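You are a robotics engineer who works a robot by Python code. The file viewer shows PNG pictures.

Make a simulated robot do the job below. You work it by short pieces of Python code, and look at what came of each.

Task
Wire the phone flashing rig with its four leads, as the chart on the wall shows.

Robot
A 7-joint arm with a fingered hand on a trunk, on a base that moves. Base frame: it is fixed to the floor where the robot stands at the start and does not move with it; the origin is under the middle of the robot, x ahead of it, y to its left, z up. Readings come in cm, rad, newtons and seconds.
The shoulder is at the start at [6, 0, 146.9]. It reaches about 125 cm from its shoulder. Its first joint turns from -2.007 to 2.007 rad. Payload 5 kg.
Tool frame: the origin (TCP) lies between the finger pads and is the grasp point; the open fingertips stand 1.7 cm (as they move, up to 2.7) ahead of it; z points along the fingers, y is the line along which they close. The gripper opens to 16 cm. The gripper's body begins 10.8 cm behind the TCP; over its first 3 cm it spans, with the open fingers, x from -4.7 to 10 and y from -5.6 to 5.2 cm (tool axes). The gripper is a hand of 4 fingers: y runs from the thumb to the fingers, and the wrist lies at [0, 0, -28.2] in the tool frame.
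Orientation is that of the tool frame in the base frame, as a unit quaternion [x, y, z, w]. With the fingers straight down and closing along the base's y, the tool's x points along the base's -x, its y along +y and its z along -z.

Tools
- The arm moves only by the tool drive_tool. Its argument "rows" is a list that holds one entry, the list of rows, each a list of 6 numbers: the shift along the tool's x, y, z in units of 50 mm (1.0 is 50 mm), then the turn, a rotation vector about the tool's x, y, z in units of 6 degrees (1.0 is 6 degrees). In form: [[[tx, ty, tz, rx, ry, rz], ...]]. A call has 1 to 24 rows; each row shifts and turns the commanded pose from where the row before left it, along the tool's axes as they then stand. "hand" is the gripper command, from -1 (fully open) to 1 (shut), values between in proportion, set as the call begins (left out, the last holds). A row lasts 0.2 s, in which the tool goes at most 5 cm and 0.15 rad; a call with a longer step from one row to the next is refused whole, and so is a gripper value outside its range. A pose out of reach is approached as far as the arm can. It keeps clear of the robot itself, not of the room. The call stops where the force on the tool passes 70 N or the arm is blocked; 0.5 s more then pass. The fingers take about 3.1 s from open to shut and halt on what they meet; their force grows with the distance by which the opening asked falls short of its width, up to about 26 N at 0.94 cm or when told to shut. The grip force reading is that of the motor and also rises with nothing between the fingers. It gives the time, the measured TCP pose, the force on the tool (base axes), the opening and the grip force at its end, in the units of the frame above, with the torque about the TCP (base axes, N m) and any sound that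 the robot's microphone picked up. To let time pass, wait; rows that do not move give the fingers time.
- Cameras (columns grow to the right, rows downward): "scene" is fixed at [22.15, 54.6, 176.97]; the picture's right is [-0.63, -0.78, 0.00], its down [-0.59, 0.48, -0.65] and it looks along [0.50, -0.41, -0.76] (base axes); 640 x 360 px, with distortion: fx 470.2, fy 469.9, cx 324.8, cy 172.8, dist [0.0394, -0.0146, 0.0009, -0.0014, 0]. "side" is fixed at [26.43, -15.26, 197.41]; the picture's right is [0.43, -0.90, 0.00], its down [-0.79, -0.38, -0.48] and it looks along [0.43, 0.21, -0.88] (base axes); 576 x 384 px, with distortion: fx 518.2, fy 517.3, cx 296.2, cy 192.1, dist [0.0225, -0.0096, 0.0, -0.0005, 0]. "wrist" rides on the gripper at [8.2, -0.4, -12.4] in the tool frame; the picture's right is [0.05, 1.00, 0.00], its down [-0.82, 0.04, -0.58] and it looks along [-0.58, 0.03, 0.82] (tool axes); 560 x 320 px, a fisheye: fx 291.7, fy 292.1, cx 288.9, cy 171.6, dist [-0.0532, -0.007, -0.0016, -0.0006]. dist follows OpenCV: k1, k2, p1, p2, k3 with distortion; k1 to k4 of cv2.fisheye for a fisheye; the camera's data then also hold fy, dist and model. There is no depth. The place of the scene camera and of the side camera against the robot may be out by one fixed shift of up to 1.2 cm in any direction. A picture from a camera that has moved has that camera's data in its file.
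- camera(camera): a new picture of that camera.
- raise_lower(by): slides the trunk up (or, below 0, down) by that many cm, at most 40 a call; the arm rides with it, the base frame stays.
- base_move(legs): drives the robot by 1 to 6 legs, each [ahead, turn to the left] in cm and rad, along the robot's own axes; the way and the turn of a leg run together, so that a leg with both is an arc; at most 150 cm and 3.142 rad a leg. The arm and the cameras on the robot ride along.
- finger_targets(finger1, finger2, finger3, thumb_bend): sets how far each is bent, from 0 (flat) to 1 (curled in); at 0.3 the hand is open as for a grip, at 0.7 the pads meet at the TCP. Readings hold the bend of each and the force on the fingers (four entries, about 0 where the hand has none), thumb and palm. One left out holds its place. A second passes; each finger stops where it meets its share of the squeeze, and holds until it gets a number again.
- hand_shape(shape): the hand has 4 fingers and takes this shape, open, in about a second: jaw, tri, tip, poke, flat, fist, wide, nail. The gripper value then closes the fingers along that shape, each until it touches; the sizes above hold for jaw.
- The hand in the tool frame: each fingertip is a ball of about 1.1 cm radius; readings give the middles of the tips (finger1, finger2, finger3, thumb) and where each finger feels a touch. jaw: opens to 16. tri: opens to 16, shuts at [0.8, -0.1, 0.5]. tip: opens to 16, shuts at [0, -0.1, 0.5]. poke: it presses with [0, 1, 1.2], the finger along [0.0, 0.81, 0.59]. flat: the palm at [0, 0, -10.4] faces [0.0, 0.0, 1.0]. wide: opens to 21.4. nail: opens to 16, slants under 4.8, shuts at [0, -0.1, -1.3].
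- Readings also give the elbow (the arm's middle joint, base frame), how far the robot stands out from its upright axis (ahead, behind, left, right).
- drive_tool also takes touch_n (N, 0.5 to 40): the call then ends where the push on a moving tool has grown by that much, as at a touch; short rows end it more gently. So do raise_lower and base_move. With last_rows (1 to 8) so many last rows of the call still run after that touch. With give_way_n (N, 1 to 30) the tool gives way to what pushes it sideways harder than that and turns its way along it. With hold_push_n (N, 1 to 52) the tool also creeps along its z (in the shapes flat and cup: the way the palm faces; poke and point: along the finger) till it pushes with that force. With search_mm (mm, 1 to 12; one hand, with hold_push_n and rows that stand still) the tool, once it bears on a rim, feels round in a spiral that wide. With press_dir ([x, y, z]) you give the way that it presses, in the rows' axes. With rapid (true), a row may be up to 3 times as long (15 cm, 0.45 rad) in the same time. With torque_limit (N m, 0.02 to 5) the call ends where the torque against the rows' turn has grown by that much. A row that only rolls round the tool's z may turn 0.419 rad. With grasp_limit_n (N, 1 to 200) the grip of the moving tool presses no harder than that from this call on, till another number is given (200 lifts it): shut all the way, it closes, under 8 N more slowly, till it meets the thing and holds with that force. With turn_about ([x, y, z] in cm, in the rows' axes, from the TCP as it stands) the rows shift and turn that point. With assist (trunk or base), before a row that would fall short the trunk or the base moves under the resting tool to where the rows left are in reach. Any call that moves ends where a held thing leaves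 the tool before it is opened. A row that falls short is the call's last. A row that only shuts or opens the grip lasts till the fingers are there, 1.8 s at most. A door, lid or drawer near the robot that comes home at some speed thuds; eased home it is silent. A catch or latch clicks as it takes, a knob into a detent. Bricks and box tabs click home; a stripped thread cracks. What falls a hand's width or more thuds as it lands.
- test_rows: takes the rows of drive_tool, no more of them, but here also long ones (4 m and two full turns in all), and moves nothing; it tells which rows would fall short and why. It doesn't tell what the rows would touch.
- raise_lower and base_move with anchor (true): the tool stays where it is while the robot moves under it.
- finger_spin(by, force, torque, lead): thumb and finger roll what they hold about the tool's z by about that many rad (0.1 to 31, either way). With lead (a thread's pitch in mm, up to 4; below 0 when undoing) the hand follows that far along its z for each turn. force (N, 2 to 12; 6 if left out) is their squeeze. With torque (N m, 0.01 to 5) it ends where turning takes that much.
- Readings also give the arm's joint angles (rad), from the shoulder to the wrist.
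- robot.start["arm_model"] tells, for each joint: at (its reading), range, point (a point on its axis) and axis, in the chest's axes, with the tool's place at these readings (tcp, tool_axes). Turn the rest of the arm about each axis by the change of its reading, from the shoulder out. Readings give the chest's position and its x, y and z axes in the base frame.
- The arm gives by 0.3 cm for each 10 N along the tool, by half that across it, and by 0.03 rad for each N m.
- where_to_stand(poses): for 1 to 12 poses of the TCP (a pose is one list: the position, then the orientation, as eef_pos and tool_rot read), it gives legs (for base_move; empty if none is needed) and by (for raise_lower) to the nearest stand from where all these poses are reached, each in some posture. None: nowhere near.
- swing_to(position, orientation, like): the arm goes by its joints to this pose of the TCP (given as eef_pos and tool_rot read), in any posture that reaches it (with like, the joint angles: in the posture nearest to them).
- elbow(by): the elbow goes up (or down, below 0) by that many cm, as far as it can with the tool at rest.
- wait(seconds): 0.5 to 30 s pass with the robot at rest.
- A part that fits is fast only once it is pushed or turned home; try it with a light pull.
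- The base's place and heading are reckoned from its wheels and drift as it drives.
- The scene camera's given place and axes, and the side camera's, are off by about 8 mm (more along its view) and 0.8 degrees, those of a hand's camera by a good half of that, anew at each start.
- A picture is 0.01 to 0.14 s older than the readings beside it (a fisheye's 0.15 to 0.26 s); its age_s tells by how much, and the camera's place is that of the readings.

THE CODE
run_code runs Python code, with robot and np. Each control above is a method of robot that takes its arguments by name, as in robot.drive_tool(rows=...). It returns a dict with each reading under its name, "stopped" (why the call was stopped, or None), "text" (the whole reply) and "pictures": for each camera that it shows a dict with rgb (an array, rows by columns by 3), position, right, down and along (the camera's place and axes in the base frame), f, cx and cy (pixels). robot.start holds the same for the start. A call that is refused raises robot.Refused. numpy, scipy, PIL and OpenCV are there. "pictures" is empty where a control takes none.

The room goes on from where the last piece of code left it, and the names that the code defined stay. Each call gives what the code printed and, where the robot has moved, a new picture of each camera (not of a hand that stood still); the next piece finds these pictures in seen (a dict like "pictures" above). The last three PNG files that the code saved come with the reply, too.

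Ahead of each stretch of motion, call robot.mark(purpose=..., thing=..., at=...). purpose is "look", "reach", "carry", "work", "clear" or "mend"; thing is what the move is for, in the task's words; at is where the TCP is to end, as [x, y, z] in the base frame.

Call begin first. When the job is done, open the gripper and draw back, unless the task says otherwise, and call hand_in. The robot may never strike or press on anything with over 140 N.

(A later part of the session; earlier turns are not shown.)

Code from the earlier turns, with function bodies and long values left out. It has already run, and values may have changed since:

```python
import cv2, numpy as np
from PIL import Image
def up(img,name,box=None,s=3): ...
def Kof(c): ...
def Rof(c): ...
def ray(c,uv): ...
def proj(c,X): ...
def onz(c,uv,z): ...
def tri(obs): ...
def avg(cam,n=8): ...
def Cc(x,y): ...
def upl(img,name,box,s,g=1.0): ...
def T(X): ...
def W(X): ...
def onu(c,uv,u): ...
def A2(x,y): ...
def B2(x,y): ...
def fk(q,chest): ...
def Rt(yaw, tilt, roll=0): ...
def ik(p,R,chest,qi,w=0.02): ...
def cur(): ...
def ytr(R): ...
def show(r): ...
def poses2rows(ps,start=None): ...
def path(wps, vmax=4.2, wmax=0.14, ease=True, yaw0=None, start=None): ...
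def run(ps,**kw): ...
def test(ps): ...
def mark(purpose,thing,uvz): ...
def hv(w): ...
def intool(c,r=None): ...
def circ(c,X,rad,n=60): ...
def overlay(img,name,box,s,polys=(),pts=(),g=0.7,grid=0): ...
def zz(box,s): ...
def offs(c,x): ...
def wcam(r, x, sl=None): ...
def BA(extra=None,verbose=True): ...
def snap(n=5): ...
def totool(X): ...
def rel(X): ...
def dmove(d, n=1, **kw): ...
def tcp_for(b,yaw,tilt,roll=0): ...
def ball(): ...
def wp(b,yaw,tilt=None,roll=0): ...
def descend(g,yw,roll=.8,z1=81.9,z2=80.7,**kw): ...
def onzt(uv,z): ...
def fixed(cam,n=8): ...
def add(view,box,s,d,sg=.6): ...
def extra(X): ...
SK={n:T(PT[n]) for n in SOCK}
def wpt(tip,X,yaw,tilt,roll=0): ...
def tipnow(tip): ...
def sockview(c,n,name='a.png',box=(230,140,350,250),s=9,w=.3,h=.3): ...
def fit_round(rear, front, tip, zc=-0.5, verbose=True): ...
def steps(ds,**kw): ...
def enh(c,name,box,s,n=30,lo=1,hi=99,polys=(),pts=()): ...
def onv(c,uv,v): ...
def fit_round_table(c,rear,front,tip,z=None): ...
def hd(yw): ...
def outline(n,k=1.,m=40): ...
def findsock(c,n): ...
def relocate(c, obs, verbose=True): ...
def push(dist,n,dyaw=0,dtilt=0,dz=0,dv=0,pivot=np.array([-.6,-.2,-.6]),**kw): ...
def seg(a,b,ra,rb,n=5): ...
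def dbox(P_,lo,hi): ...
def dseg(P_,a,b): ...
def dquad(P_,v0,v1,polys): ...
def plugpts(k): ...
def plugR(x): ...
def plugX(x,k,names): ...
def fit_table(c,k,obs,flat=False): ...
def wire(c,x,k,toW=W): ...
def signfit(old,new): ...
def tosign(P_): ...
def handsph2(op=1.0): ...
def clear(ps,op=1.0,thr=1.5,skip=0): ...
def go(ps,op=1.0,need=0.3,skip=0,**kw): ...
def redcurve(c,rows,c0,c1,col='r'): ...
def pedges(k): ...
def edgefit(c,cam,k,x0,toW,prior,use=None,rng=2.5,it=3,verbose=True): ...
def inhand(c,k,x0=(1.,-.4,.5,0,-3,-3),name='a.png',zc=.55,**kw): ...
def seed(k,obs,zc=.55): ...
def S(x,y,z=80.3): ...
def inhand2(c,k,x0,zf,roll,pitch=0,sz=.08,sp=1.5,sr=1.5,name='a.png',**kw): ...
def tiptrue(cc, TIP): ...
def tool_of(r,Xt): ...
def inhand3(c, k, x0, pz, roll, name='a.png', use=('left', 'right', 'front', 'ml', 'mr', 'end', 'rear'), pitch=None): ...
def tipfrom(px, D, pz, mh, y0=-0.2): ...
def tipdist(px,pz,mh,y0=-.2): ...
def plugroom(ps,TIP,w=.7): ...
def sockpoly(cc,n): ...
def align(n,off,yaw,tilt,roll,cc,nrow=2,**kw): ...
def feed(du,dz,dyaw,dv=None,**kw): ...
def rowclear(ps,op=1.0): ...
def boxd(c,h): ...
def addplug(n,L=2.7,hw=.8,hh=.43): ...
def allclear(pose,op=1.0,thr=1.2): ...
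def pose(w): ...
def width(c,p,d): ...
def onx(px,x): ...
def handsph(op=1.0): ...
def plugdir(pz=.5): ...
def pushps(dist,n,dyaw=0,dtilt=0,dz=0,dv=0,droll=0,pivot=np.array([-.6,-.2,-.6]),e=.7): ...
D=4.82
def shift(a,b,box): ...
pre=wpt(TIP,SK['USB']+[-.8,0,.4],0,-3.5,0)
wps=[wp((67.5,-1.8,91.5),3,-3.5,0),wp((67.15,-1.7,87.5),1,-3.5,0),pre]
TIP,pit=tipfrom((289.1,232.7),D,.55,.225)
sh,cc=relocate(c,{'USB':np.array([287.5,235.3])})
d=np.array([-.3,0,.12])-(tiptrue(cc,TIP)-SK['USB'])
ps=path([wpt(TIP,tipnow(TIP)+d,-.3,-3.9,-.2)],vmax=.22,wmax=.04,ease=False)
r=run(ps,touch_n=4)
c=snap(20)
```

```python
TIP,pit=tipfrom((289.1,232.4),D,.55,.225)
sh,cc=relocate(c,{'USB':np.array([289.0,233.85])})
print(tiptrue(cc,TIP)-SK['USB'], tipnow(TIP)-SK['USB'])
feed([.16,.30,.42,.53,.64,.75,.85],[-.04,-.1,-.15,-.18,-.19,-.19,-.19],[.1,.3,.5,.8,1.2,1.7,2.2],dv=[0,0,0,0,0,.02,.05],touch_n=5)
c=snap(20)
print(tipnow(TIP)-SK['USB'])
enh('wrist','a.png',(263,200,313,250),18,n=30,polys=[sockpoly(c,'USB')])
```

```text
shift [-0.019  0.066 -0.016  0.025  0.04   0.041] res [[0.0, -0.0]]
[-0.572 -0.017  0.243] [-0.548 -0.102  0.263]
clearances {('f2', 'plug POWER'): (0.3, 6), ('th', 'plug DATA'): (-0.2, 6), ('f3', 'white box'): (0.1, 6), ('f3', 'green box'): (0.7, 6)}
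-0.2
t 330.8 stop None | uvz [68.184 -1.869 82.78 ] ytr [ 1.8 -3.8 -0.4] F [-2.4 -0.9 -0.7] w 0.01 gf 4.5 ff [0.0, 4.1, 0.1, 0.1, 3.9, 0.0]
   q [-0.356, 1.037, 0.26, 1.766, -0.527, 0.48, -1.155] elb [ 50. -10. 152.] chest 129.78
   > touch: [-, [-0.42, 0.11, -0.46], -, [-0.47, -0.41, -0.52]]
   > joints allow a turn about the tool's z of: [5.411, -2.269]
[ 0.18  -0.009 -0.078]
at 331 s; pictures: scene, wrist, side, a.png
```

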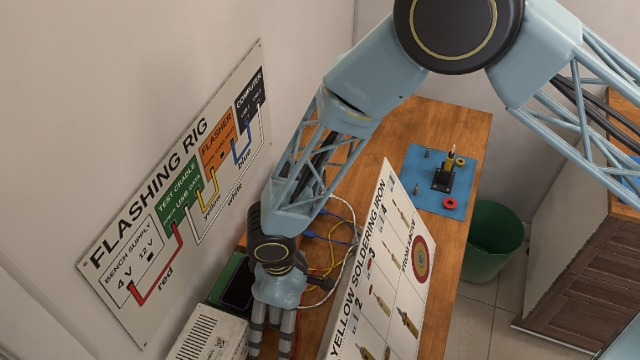

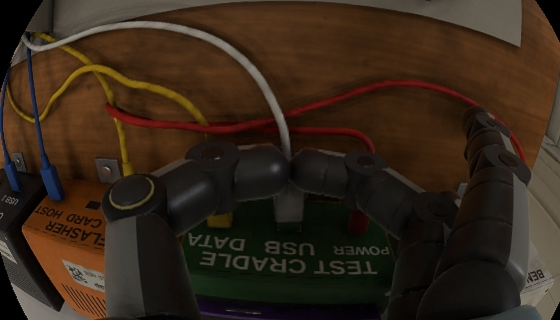

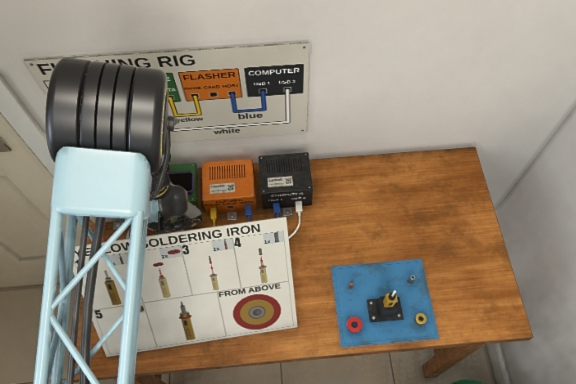

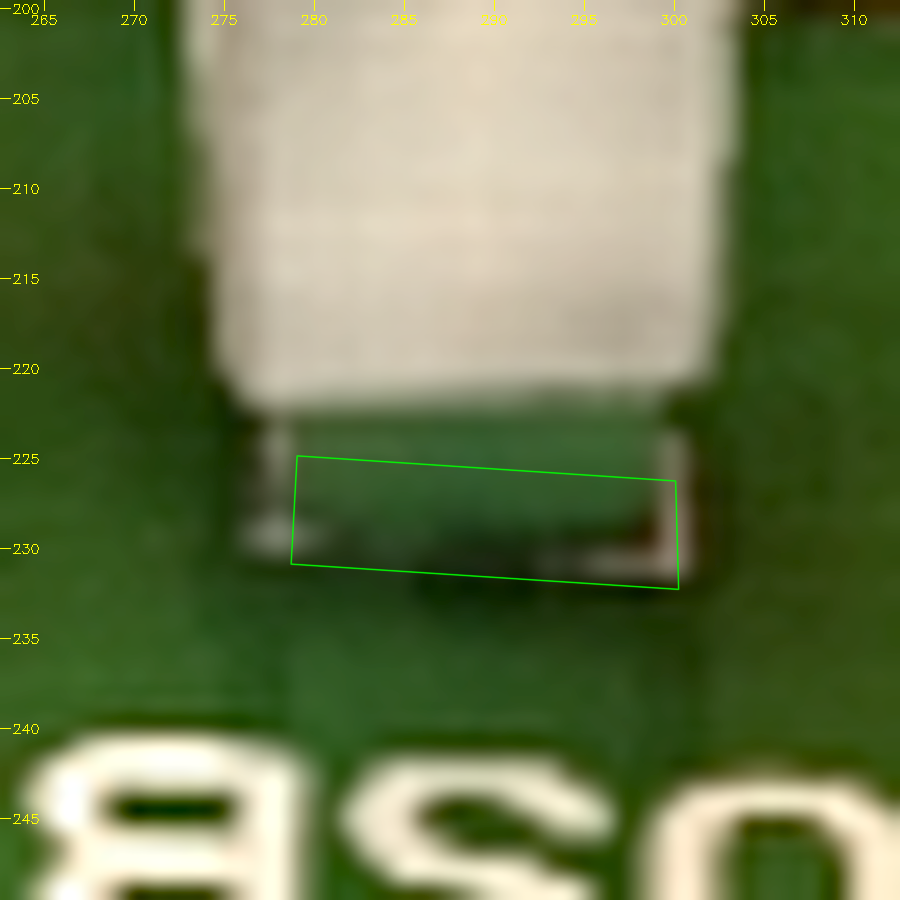

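```python
print(allclear(cur(),.1,1.0))
for dy,dt,dr,dz in((4,5,-1.5,.1),(4,6,-2,.12),(5,6,-2,.12),(3,7,-2,.12),(5,7,-2.5,.15)):
    ps=pushps(1.4,10,dy,dt,dz,.3,dr);print(dy,dt,dr,allclear(ps[3],.1,.6),allclear(ps[7],.1,.6))
```

```text
{('f2', 'plug POWER'): 0.33, ('th', 'plug DATA'): -0.04, ('f3', 'white box'): 0.17}
4 5 -1.5 {('f2', 'plug POWER'): 0.21, ('th', 'plug DATA'): 0.04, ('f3', 'white box'): 0.19} {('f2', 'plug POWER'): 0.15, ('th', 'plug DATA'): -0.07, ('f3', 'white box'): -0.06}
4 6 -2 {('f2', 'plug POWER'): 0.2, ('th', 'plug DATA'): 0.06, ('f3', 'white box'): 0.23} {('f2', 'plug POWER'): 0.13, ('th', 'plug DATA'): -0.03, ('f3', 'white box'): 0.03}
5 6 -2 {('f2', 'plug POWER'): 0.2, ('th', 'plug DATA'): 0.06, ('f3', 'white box'): 0.3} {('f2', 'plug POWER'): 0.13, ('th', 'plug DATA'): -0.05, ('f3', 'white box'): 0.14}
3 7 -2 {('f2', 'plug POWER'): 0.19, ('th', 'plug DATA'): 0.05, ('f3', 'white box'): 0.22} {('f2', 'plug POWER'): 0.11, ('th', 'plug DATA'): -0.0, ('f3', 'white box'): 0.01}
5 7 -2.5 {('f2', 'plug POWER'): 0.19, ('th', 'plug DATA'): 0.09, ('f3', 'white box'): 0.35} {('f2', 'plug POWER'): 0.12, ('th', 'plug DATA'): -0.0, ('f3', 'white box'): 0.23}
at 331 s; pictures: none, as the robot has not moved
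```

```python
ps=pushps(1.45,10,5,6.5,.12,.3,-2.3);print(allclear(ps[-1],.1,2.0))
r=run(ps,touch_n=12.5)
print(tipnow(TIP)-SK['USB'],ball(),r['bend'])
enh('wrist','a.png',(255,170,325,250),12,n=20)
```

```text
{('f2', 'plug POWER'): 0.07, ('th', 'green box'): 1.14, ('th', 'orange box'): 1.48, ('th', 'plug DATA'): -0.1, ('f1', 'table'): 1.33, ('f3', 'white box'): 0.05, ('f3', 'green box'): 1.54, ('f3', 'table'): 1.66}
t 333.4 stop stopped in row 10: the force on the tool changed by as much as was asked; the commanded pose now lies on the row's line, as far along as the tool got | uvz [69.01  -1.788 82.91 ] ytr [ 6.1  2.1 -2.1] F [-4.8 -1.   1.9] w 0.01 gf 4.8 ff [0.0, 5.2, 0.0, 0.1, 8.2, 0.0]
   q [-0.428, 1.005, 0.178, 1.827, -0.602, 0.328, -1.119] elb [ 49.  -7. 153.] chest 129.78
   > touch: [-, [-0.38, 0.07, -0.39], -, [-0.86, -0.81, -0.68]]
   > joints allow a turn about the tool's z of: [5.585, -2.269]
   > heard: snap
   > stopped in row 10: the force on the tool changed by as much as was asked; the commanded pose now lies on the row's line, as far along as the tool got
[0.892 0.453 0.539] [68.969 -1.844 84.212] [0.22, 0.75, 0.22, 0.86]
at 333 s; pictures: scene, wrist, side, a.png
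```

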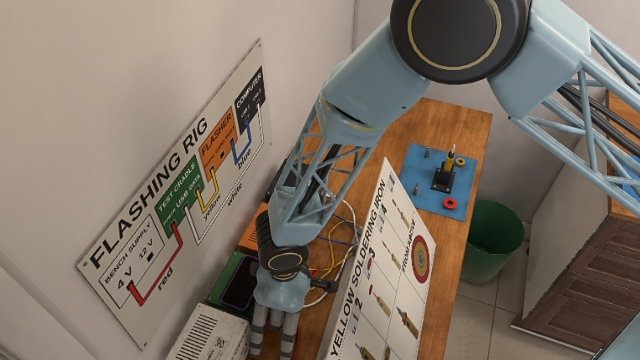

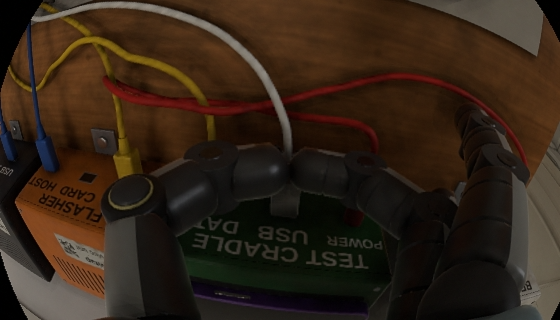

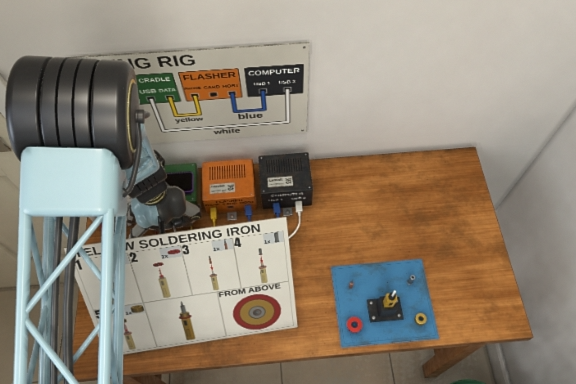

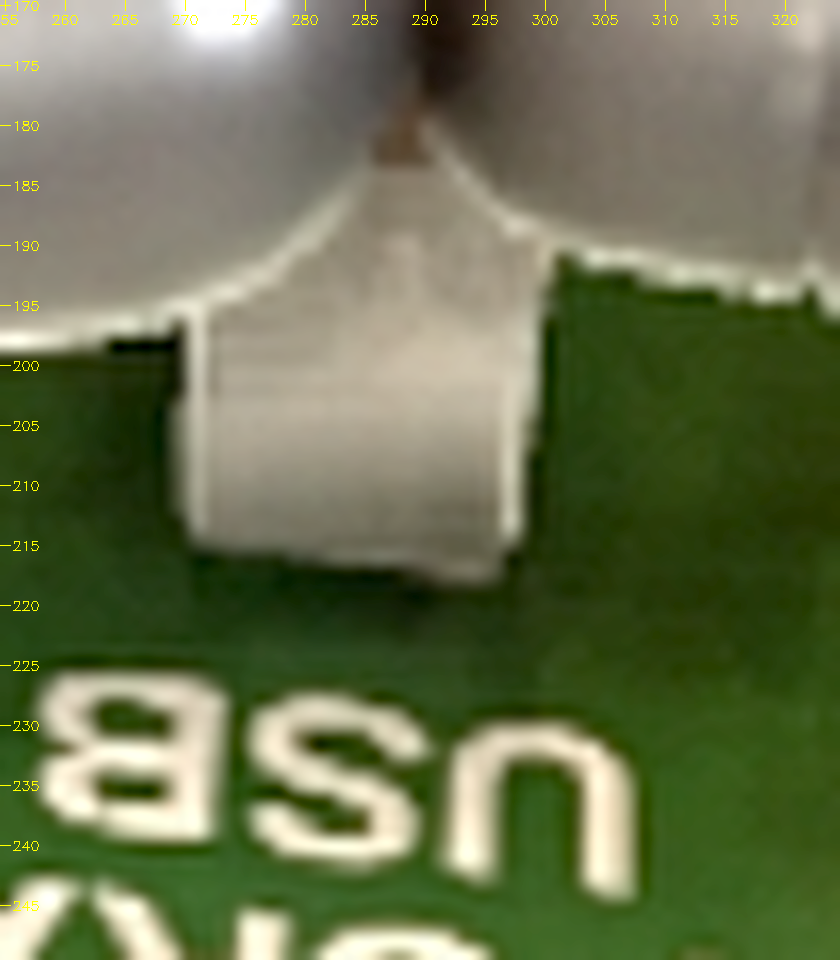

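```python
mark('work','light pull on the white plug in USB',ball()+[-.7,0,-1.3])
r=steps([[-.2,0,0],[-.2,0,0],[-.15,0,0],[-.15,0,0],[0,0,0],[0,0,0]])
print(ball())
enh('wrist','a.png',(255,170,325,250),12,n=20)
addplug('USB')
for op in(.9,1.1,1.3): print(op,allclear(cur(),op,1.0))
```

```text
t 334.8 stop None | uvz [68.588 -1.794 83.02 ] ytr [ 6.3  2.2 -2.2] F [ 4.7  0.3 -1.4] w 0.01 gf 5.7 ff [0.1, 2.1, 0.0, 0.0, 2.1, 0.0]
   q [-0.431, 0.998, 0.173, 1.843, -0.606, 0.316, -1.115] elb [ 49.  -7. 153.] chest 129.78
   > mean force: [3.14, 1.62, -0.24]
   > touch: [-, [-0.61, -0.02, -0.37], -, [-0.54, -0.52, -0.35]]
   > joints allow a turn about the tool's z of: [5.585, -2.443]
[68.545 -1.85  84.322]
0.9 {('f2', 'plug POWER'): 0.28, ('f2', 'plug USB'): 0.63, ('th', 'plug DATA'): 0.13}
1.1 {('f2', 'plug POWER'): 0.3, ('f2', 'plug USB'): 0.81, ('th', 'plug DATA'): 0.08}
1.3 {('f2', 'plug POWER'): 0.22, ('f2', 'plug USB'): 0.99, ('th', 'plug DATA'): 0.05}
at 335 s; pictures: scene, wrist, side, a.png
```

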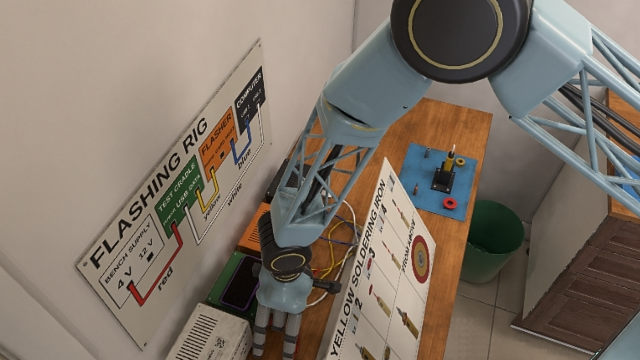

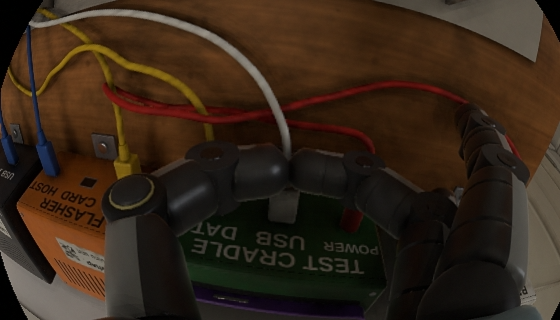

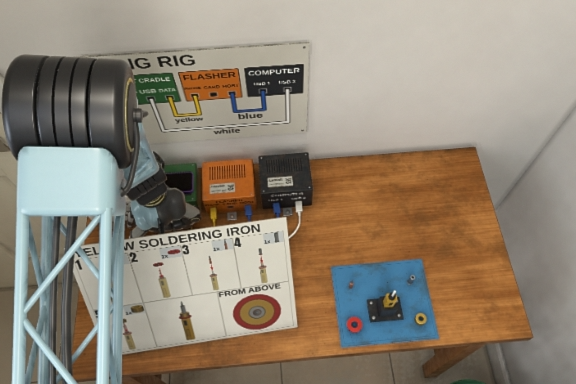

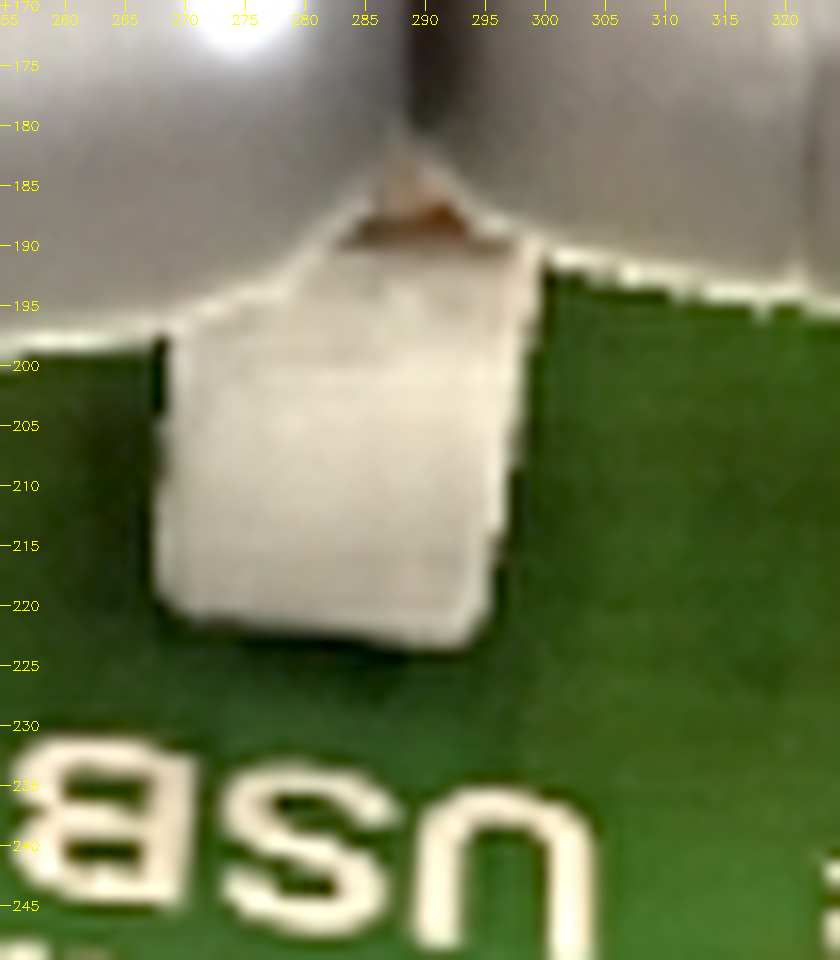

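```python
b=ball()
wps=[wp(b+[-.2,0,3.0],6,0,-1.5),wp((68.5,-2.5,91),6,-2,0),wp((69.3,-5,95),4,-4,0),wp((70,-9,99),2,-5,0)]
ps=path(wps,vmax=2.6,wmax=.1)
m=clear(ps,1.2,thr=3,skip=1)
if m>.6:
    mark('clear','white lead plug in USB',wps[-1])
    r=show(robot.drive_tool(rows=[[[0]*6]],hand=hv(1.15)));print(r['bend'])
    ps=path(wps,vmax=2.6,wmax=.1);go(ps,1.2,skip=1)
    c=snap(25);overlay(c['rgb'],'c.png',(0,0,560,320),2,grid=50)
    overlay(c['rgb'],'a.png',(40,10,540,160),3,g=.7)
```

```text
clearances {('f2', 'plug POWER'): (2.2, 1), ('f2', 'plug USB'): (2.3, 1), ('th', 'green box'): (2.5, 1), ('th', 'plug DATA'): (2.0, 1), ('th', 'plug USB'): (2.6, 1), ('f3', 'white box'): (1.0, 3), ('f3', 'green box'): (2.4, 1), ('cam', 'sign'): (2.3, 4)}
t 336.2 stop None | uvz [68.593 -1.785 83.   ] ytr [ 6.3  2.2 -2.2] F [ 0.2 -0.9  0.1] w 1.03 gf 0.0 ff [0.1, 0.1, 0.0, 0.0, 0.0, 0.0]
   q [-0.431, 1.0, 0.175, 1.841, -0.606, 0.319, -1.115] elb [ 50.  -7. 153.] chest 129.78
   > mean force: [0.23, 0.2, -0.42]
   > joints allow a turn about the tool's z of: [5.585, -2.269]
[0.02, 0.72, 0.02, 0.58]
clearances {('f3', 'white box'): (1.2, 1)}
t 338.2 stop None | uvz [69.804 -8.717 97.68 ] ytr [ 1.9 -4.7 -0.3] F [-0.5 -0.1  0.8] w 1.04 gf 0.1 ff [0.0, 0.1, 0.0, 0.0, 0.0, 0.0]
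   q [-0.169, 0.826, 0.382, 1.778, -0.456, 0.716, -1.323] elb [ 43. -16. 161.] chest 129.78
   > joints allow a turn about the tool's z of: [5.585, -2.094]
at 338 s; pictures: scene, wrist, side, c.png, a.png
```

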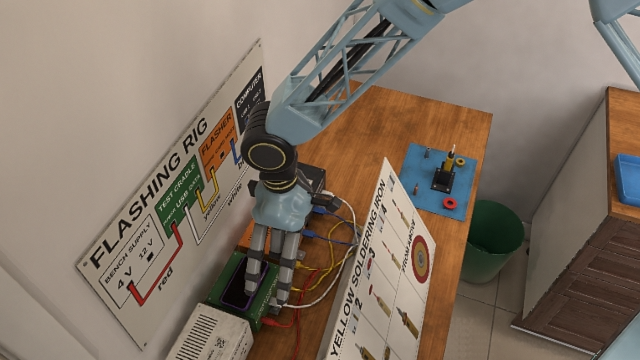

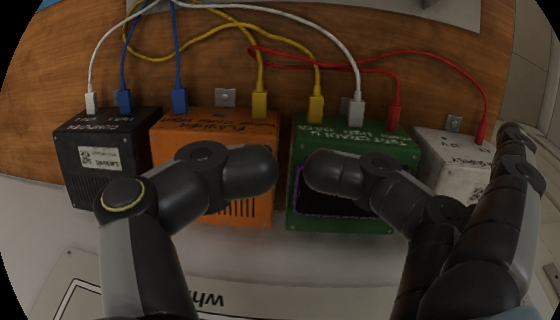

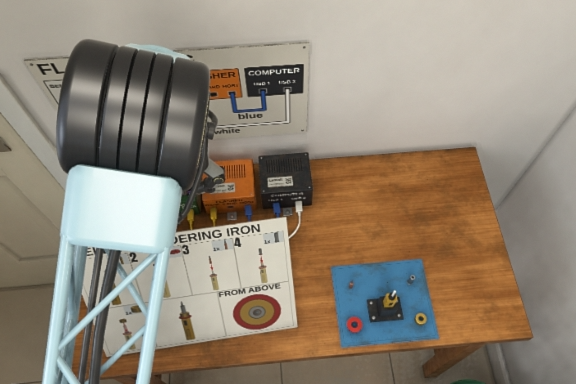

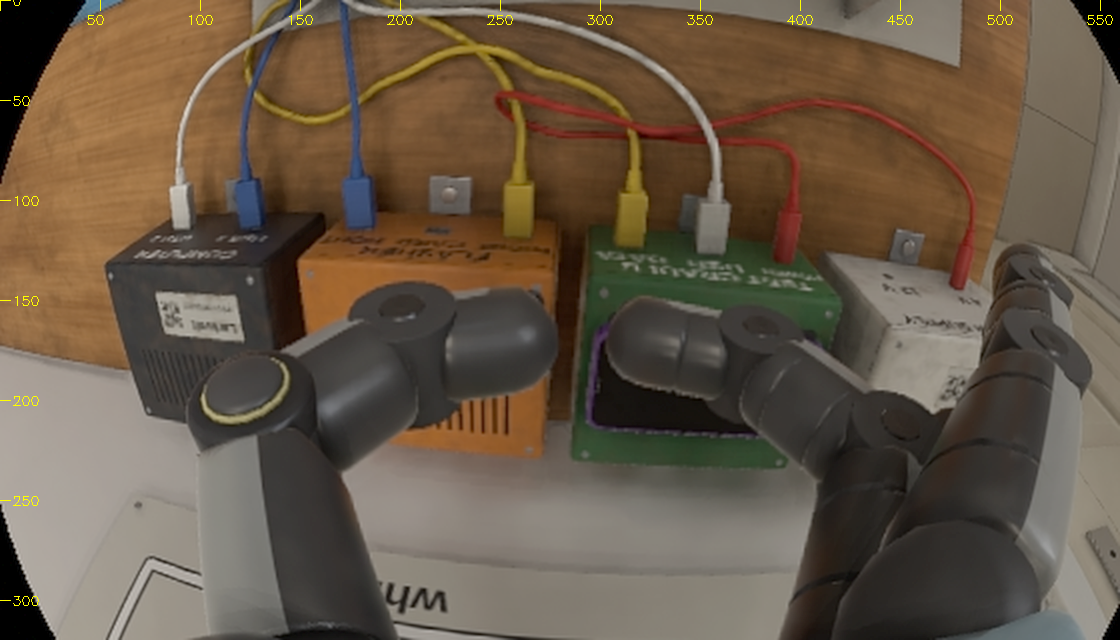

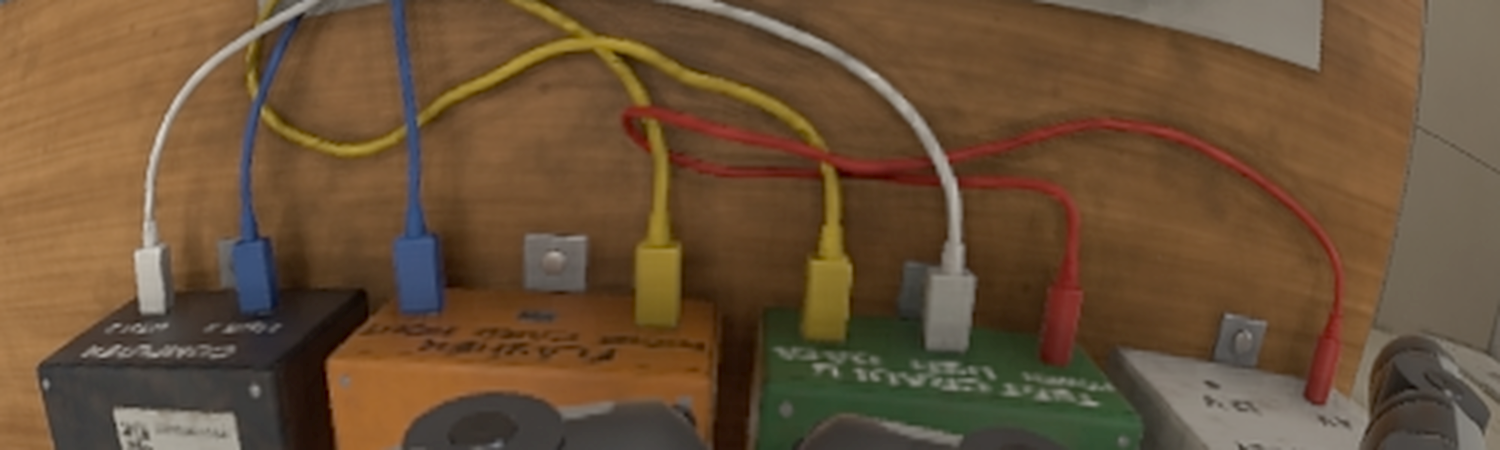

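```python
wps=[wp((70,-13,106),0,-3,0),wp((66,-28,114),-4,0,0),wp((58,-46,117),-10,0,0)]
ps=path(wps,vmax=3.8,wmax=.1)
m=clear(ps,3,thr=6);test(ps)
if m>2:
    mark('clear','hand away from the wired rig',wps[-1])
    r=run(ps,hand=-1)
    if r['grip_width']<15: r=show(robot.wait(seconds=1.0))
    s=fixed('side',25);sc=fixed('scene',25)
    overlay(s['rgb'],'a.png',(10,30,470,370),2.6)
    overlay(sc['rgb'],'b.png',(140,100,500,360),3.2)
    overlay(robot.start['pictures']['side']['rgb'],'c.png',(10,30,470,370),2.6)
```

```text
clearances {('cam', 'sign'): (4.9, 0)}
14 rows
every row is in reach
fingertips at the last pose, as now bent (base frame): [[66.3, 0.5, 117.2], [72.9, -8.6, 116.9], [71.9, 2.6, 117.2], [74.2, -11.8, 117.1]]
t 341.5 stop None | uvz [ 58.299 -46.224 115.61 ] ytr [-9.8 -0.4 -0.1] F [-0.1 -0.2  0. ] w 15.99 gf 0.1 ff [0.1, 0.1, 0.0, 0.0, 0.1, 0.0]
   q [0.456, 0.599, 0.426, 1.698, -0.304, 0.915, -1.841] elb [ 24. -28. 169.] chest 129.78
   > joints allow a turn about the tool's z of: [5.934, -1.745]
at 342 s; pictures: scene, wrist, side, a.png, b.png, c.png
```

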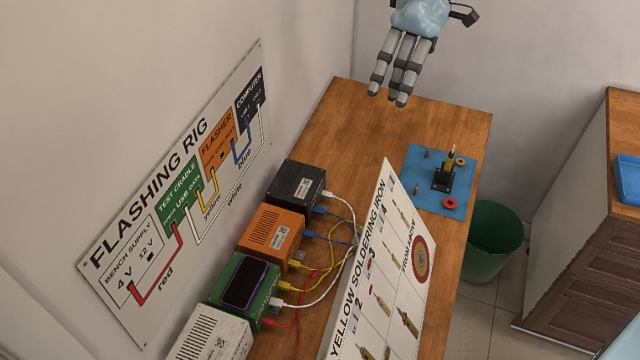

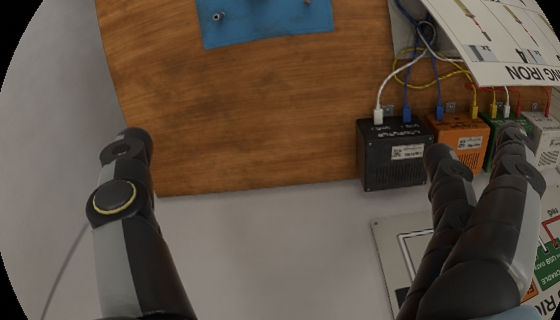

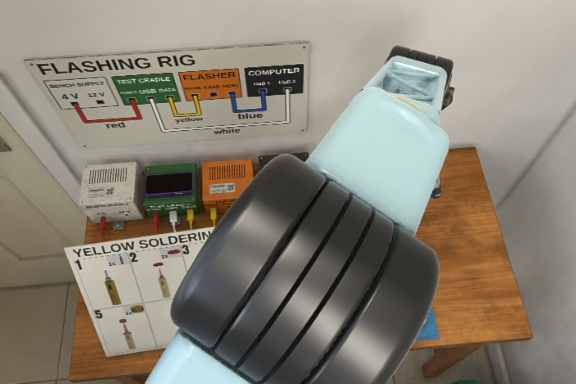

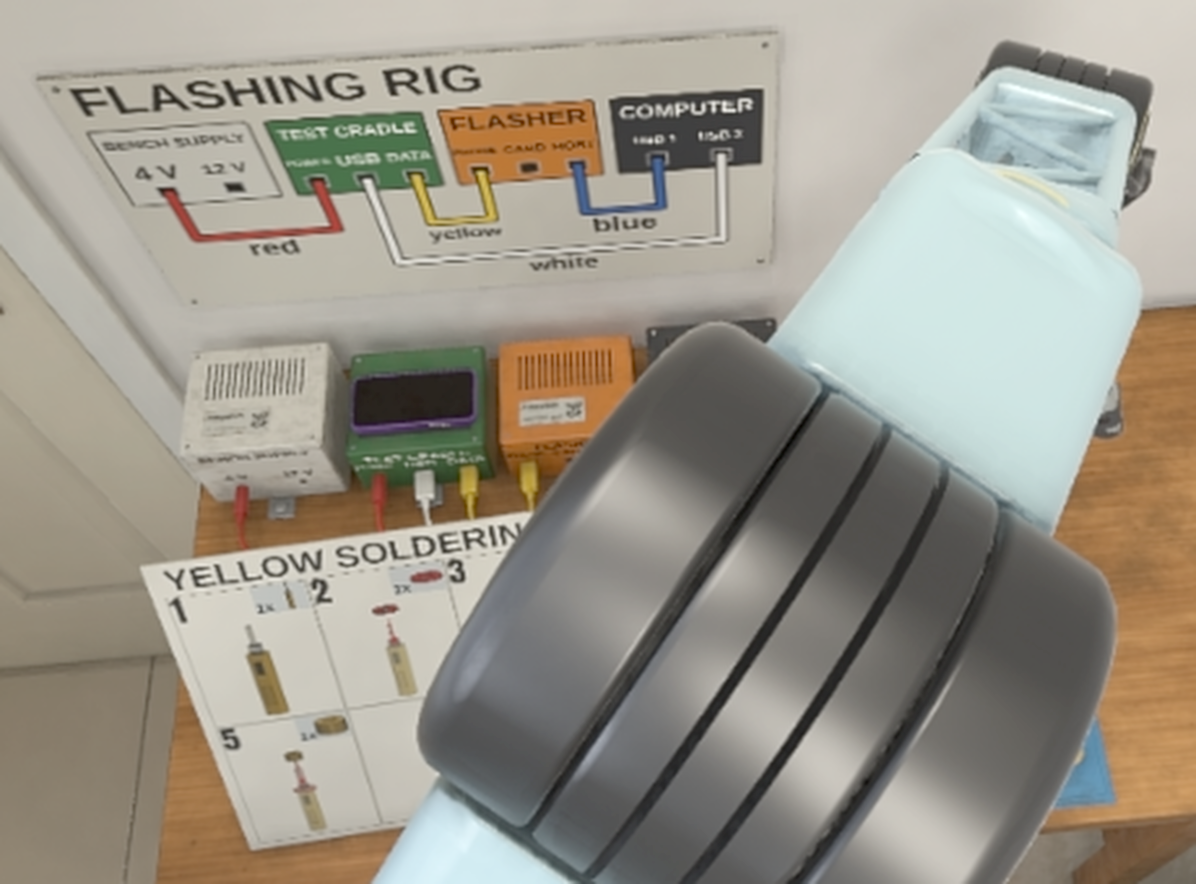

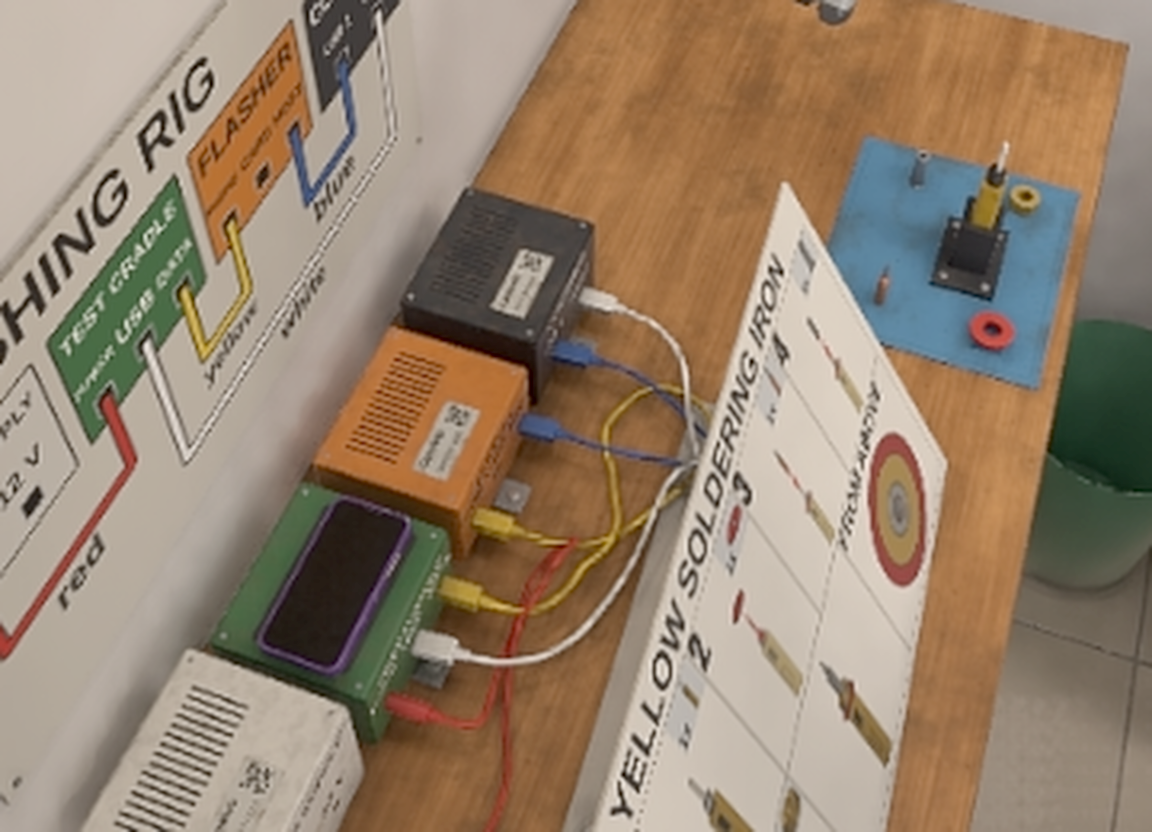

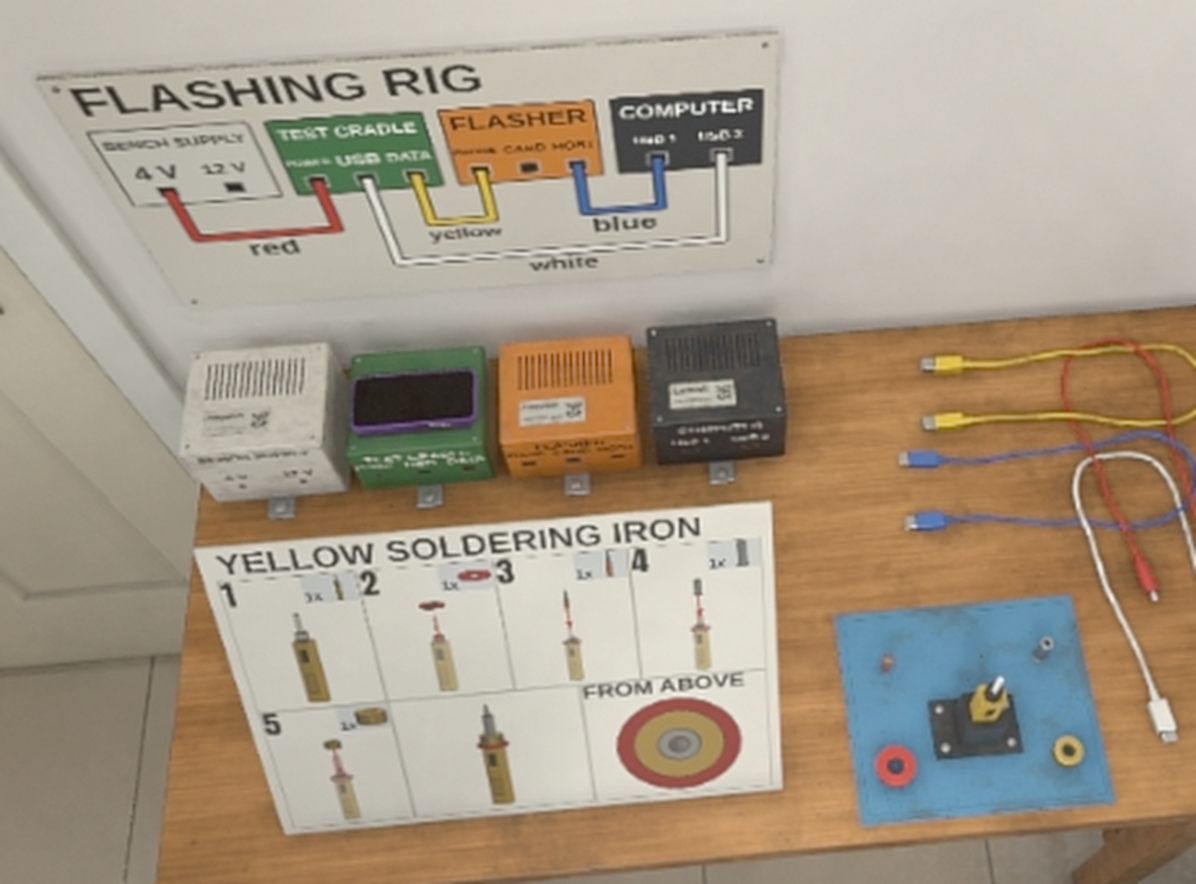

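```python
s0=dict(s);sc0=dict(sc);s0['rgb']=robot.start['pictures']['side']['rgb'];sc0['rgb']=robot.start['pictures']['scene']['rgb']
for nm,a,b,z in(('top left',(195,548),(141,565),None),('bottom left',(286,834),(248,850),80.4)):
    a=np.array(a)/2.6+[10,30];b=np.array(b)/2.6+[10,30]
    for zz_ in([z] if z else (100,104)): 
        d=T(onz(s,b,zz_))-T(onz(s,a,zz_));print(nm,zz_,d.round(2),np.linalg.norm(d).round(2))
for nm,a,b,z in(('top right',(306.5,223),(286.2,216.8),None),('bottom right',(310.8,333.5),(297,326.6),80.4)):
    for zz_ in([z] if z else (100,104)): 
        d=T(onz(s,b,zz_))-T(onz(s,a,zz_));print(nm,zz_,d.round(2),np.linalg.norm(d).round(2))
box=(395,135,485,225)
im=np.concatenate([cv2.resize(x['rgb'][box[1]:box[3],box[0]:box[2]],None,fx=6,fy=6,interpolation=cv2.INTER_LANCZOS4) for x in(sc0,sc)],1)
Image.fromarray(im).save('a.png')
```

```text
top left 100 [-1.11  3.97  0.  ] 4.12
top left 104 [-1.07  3.8   0.  ] 3.95
bottom left 80.4 [-1.06  3.05  0.  ] 3.23
top right 100 [1.75 4.1  0.  ] 4.45
top right 104 [1.68 3.93 0.  ] 4.27
bottom right 80.4 [1.77 2.95 0.  ] 3.45
at 342 s; pictures: a.png
```

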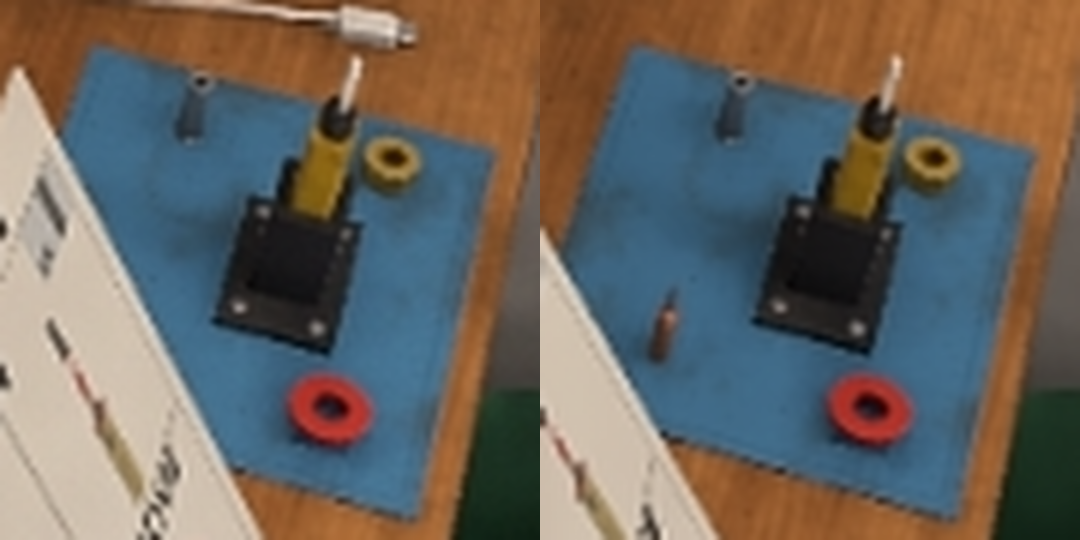

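Request:
hand_in()

```text
Handed in.
```

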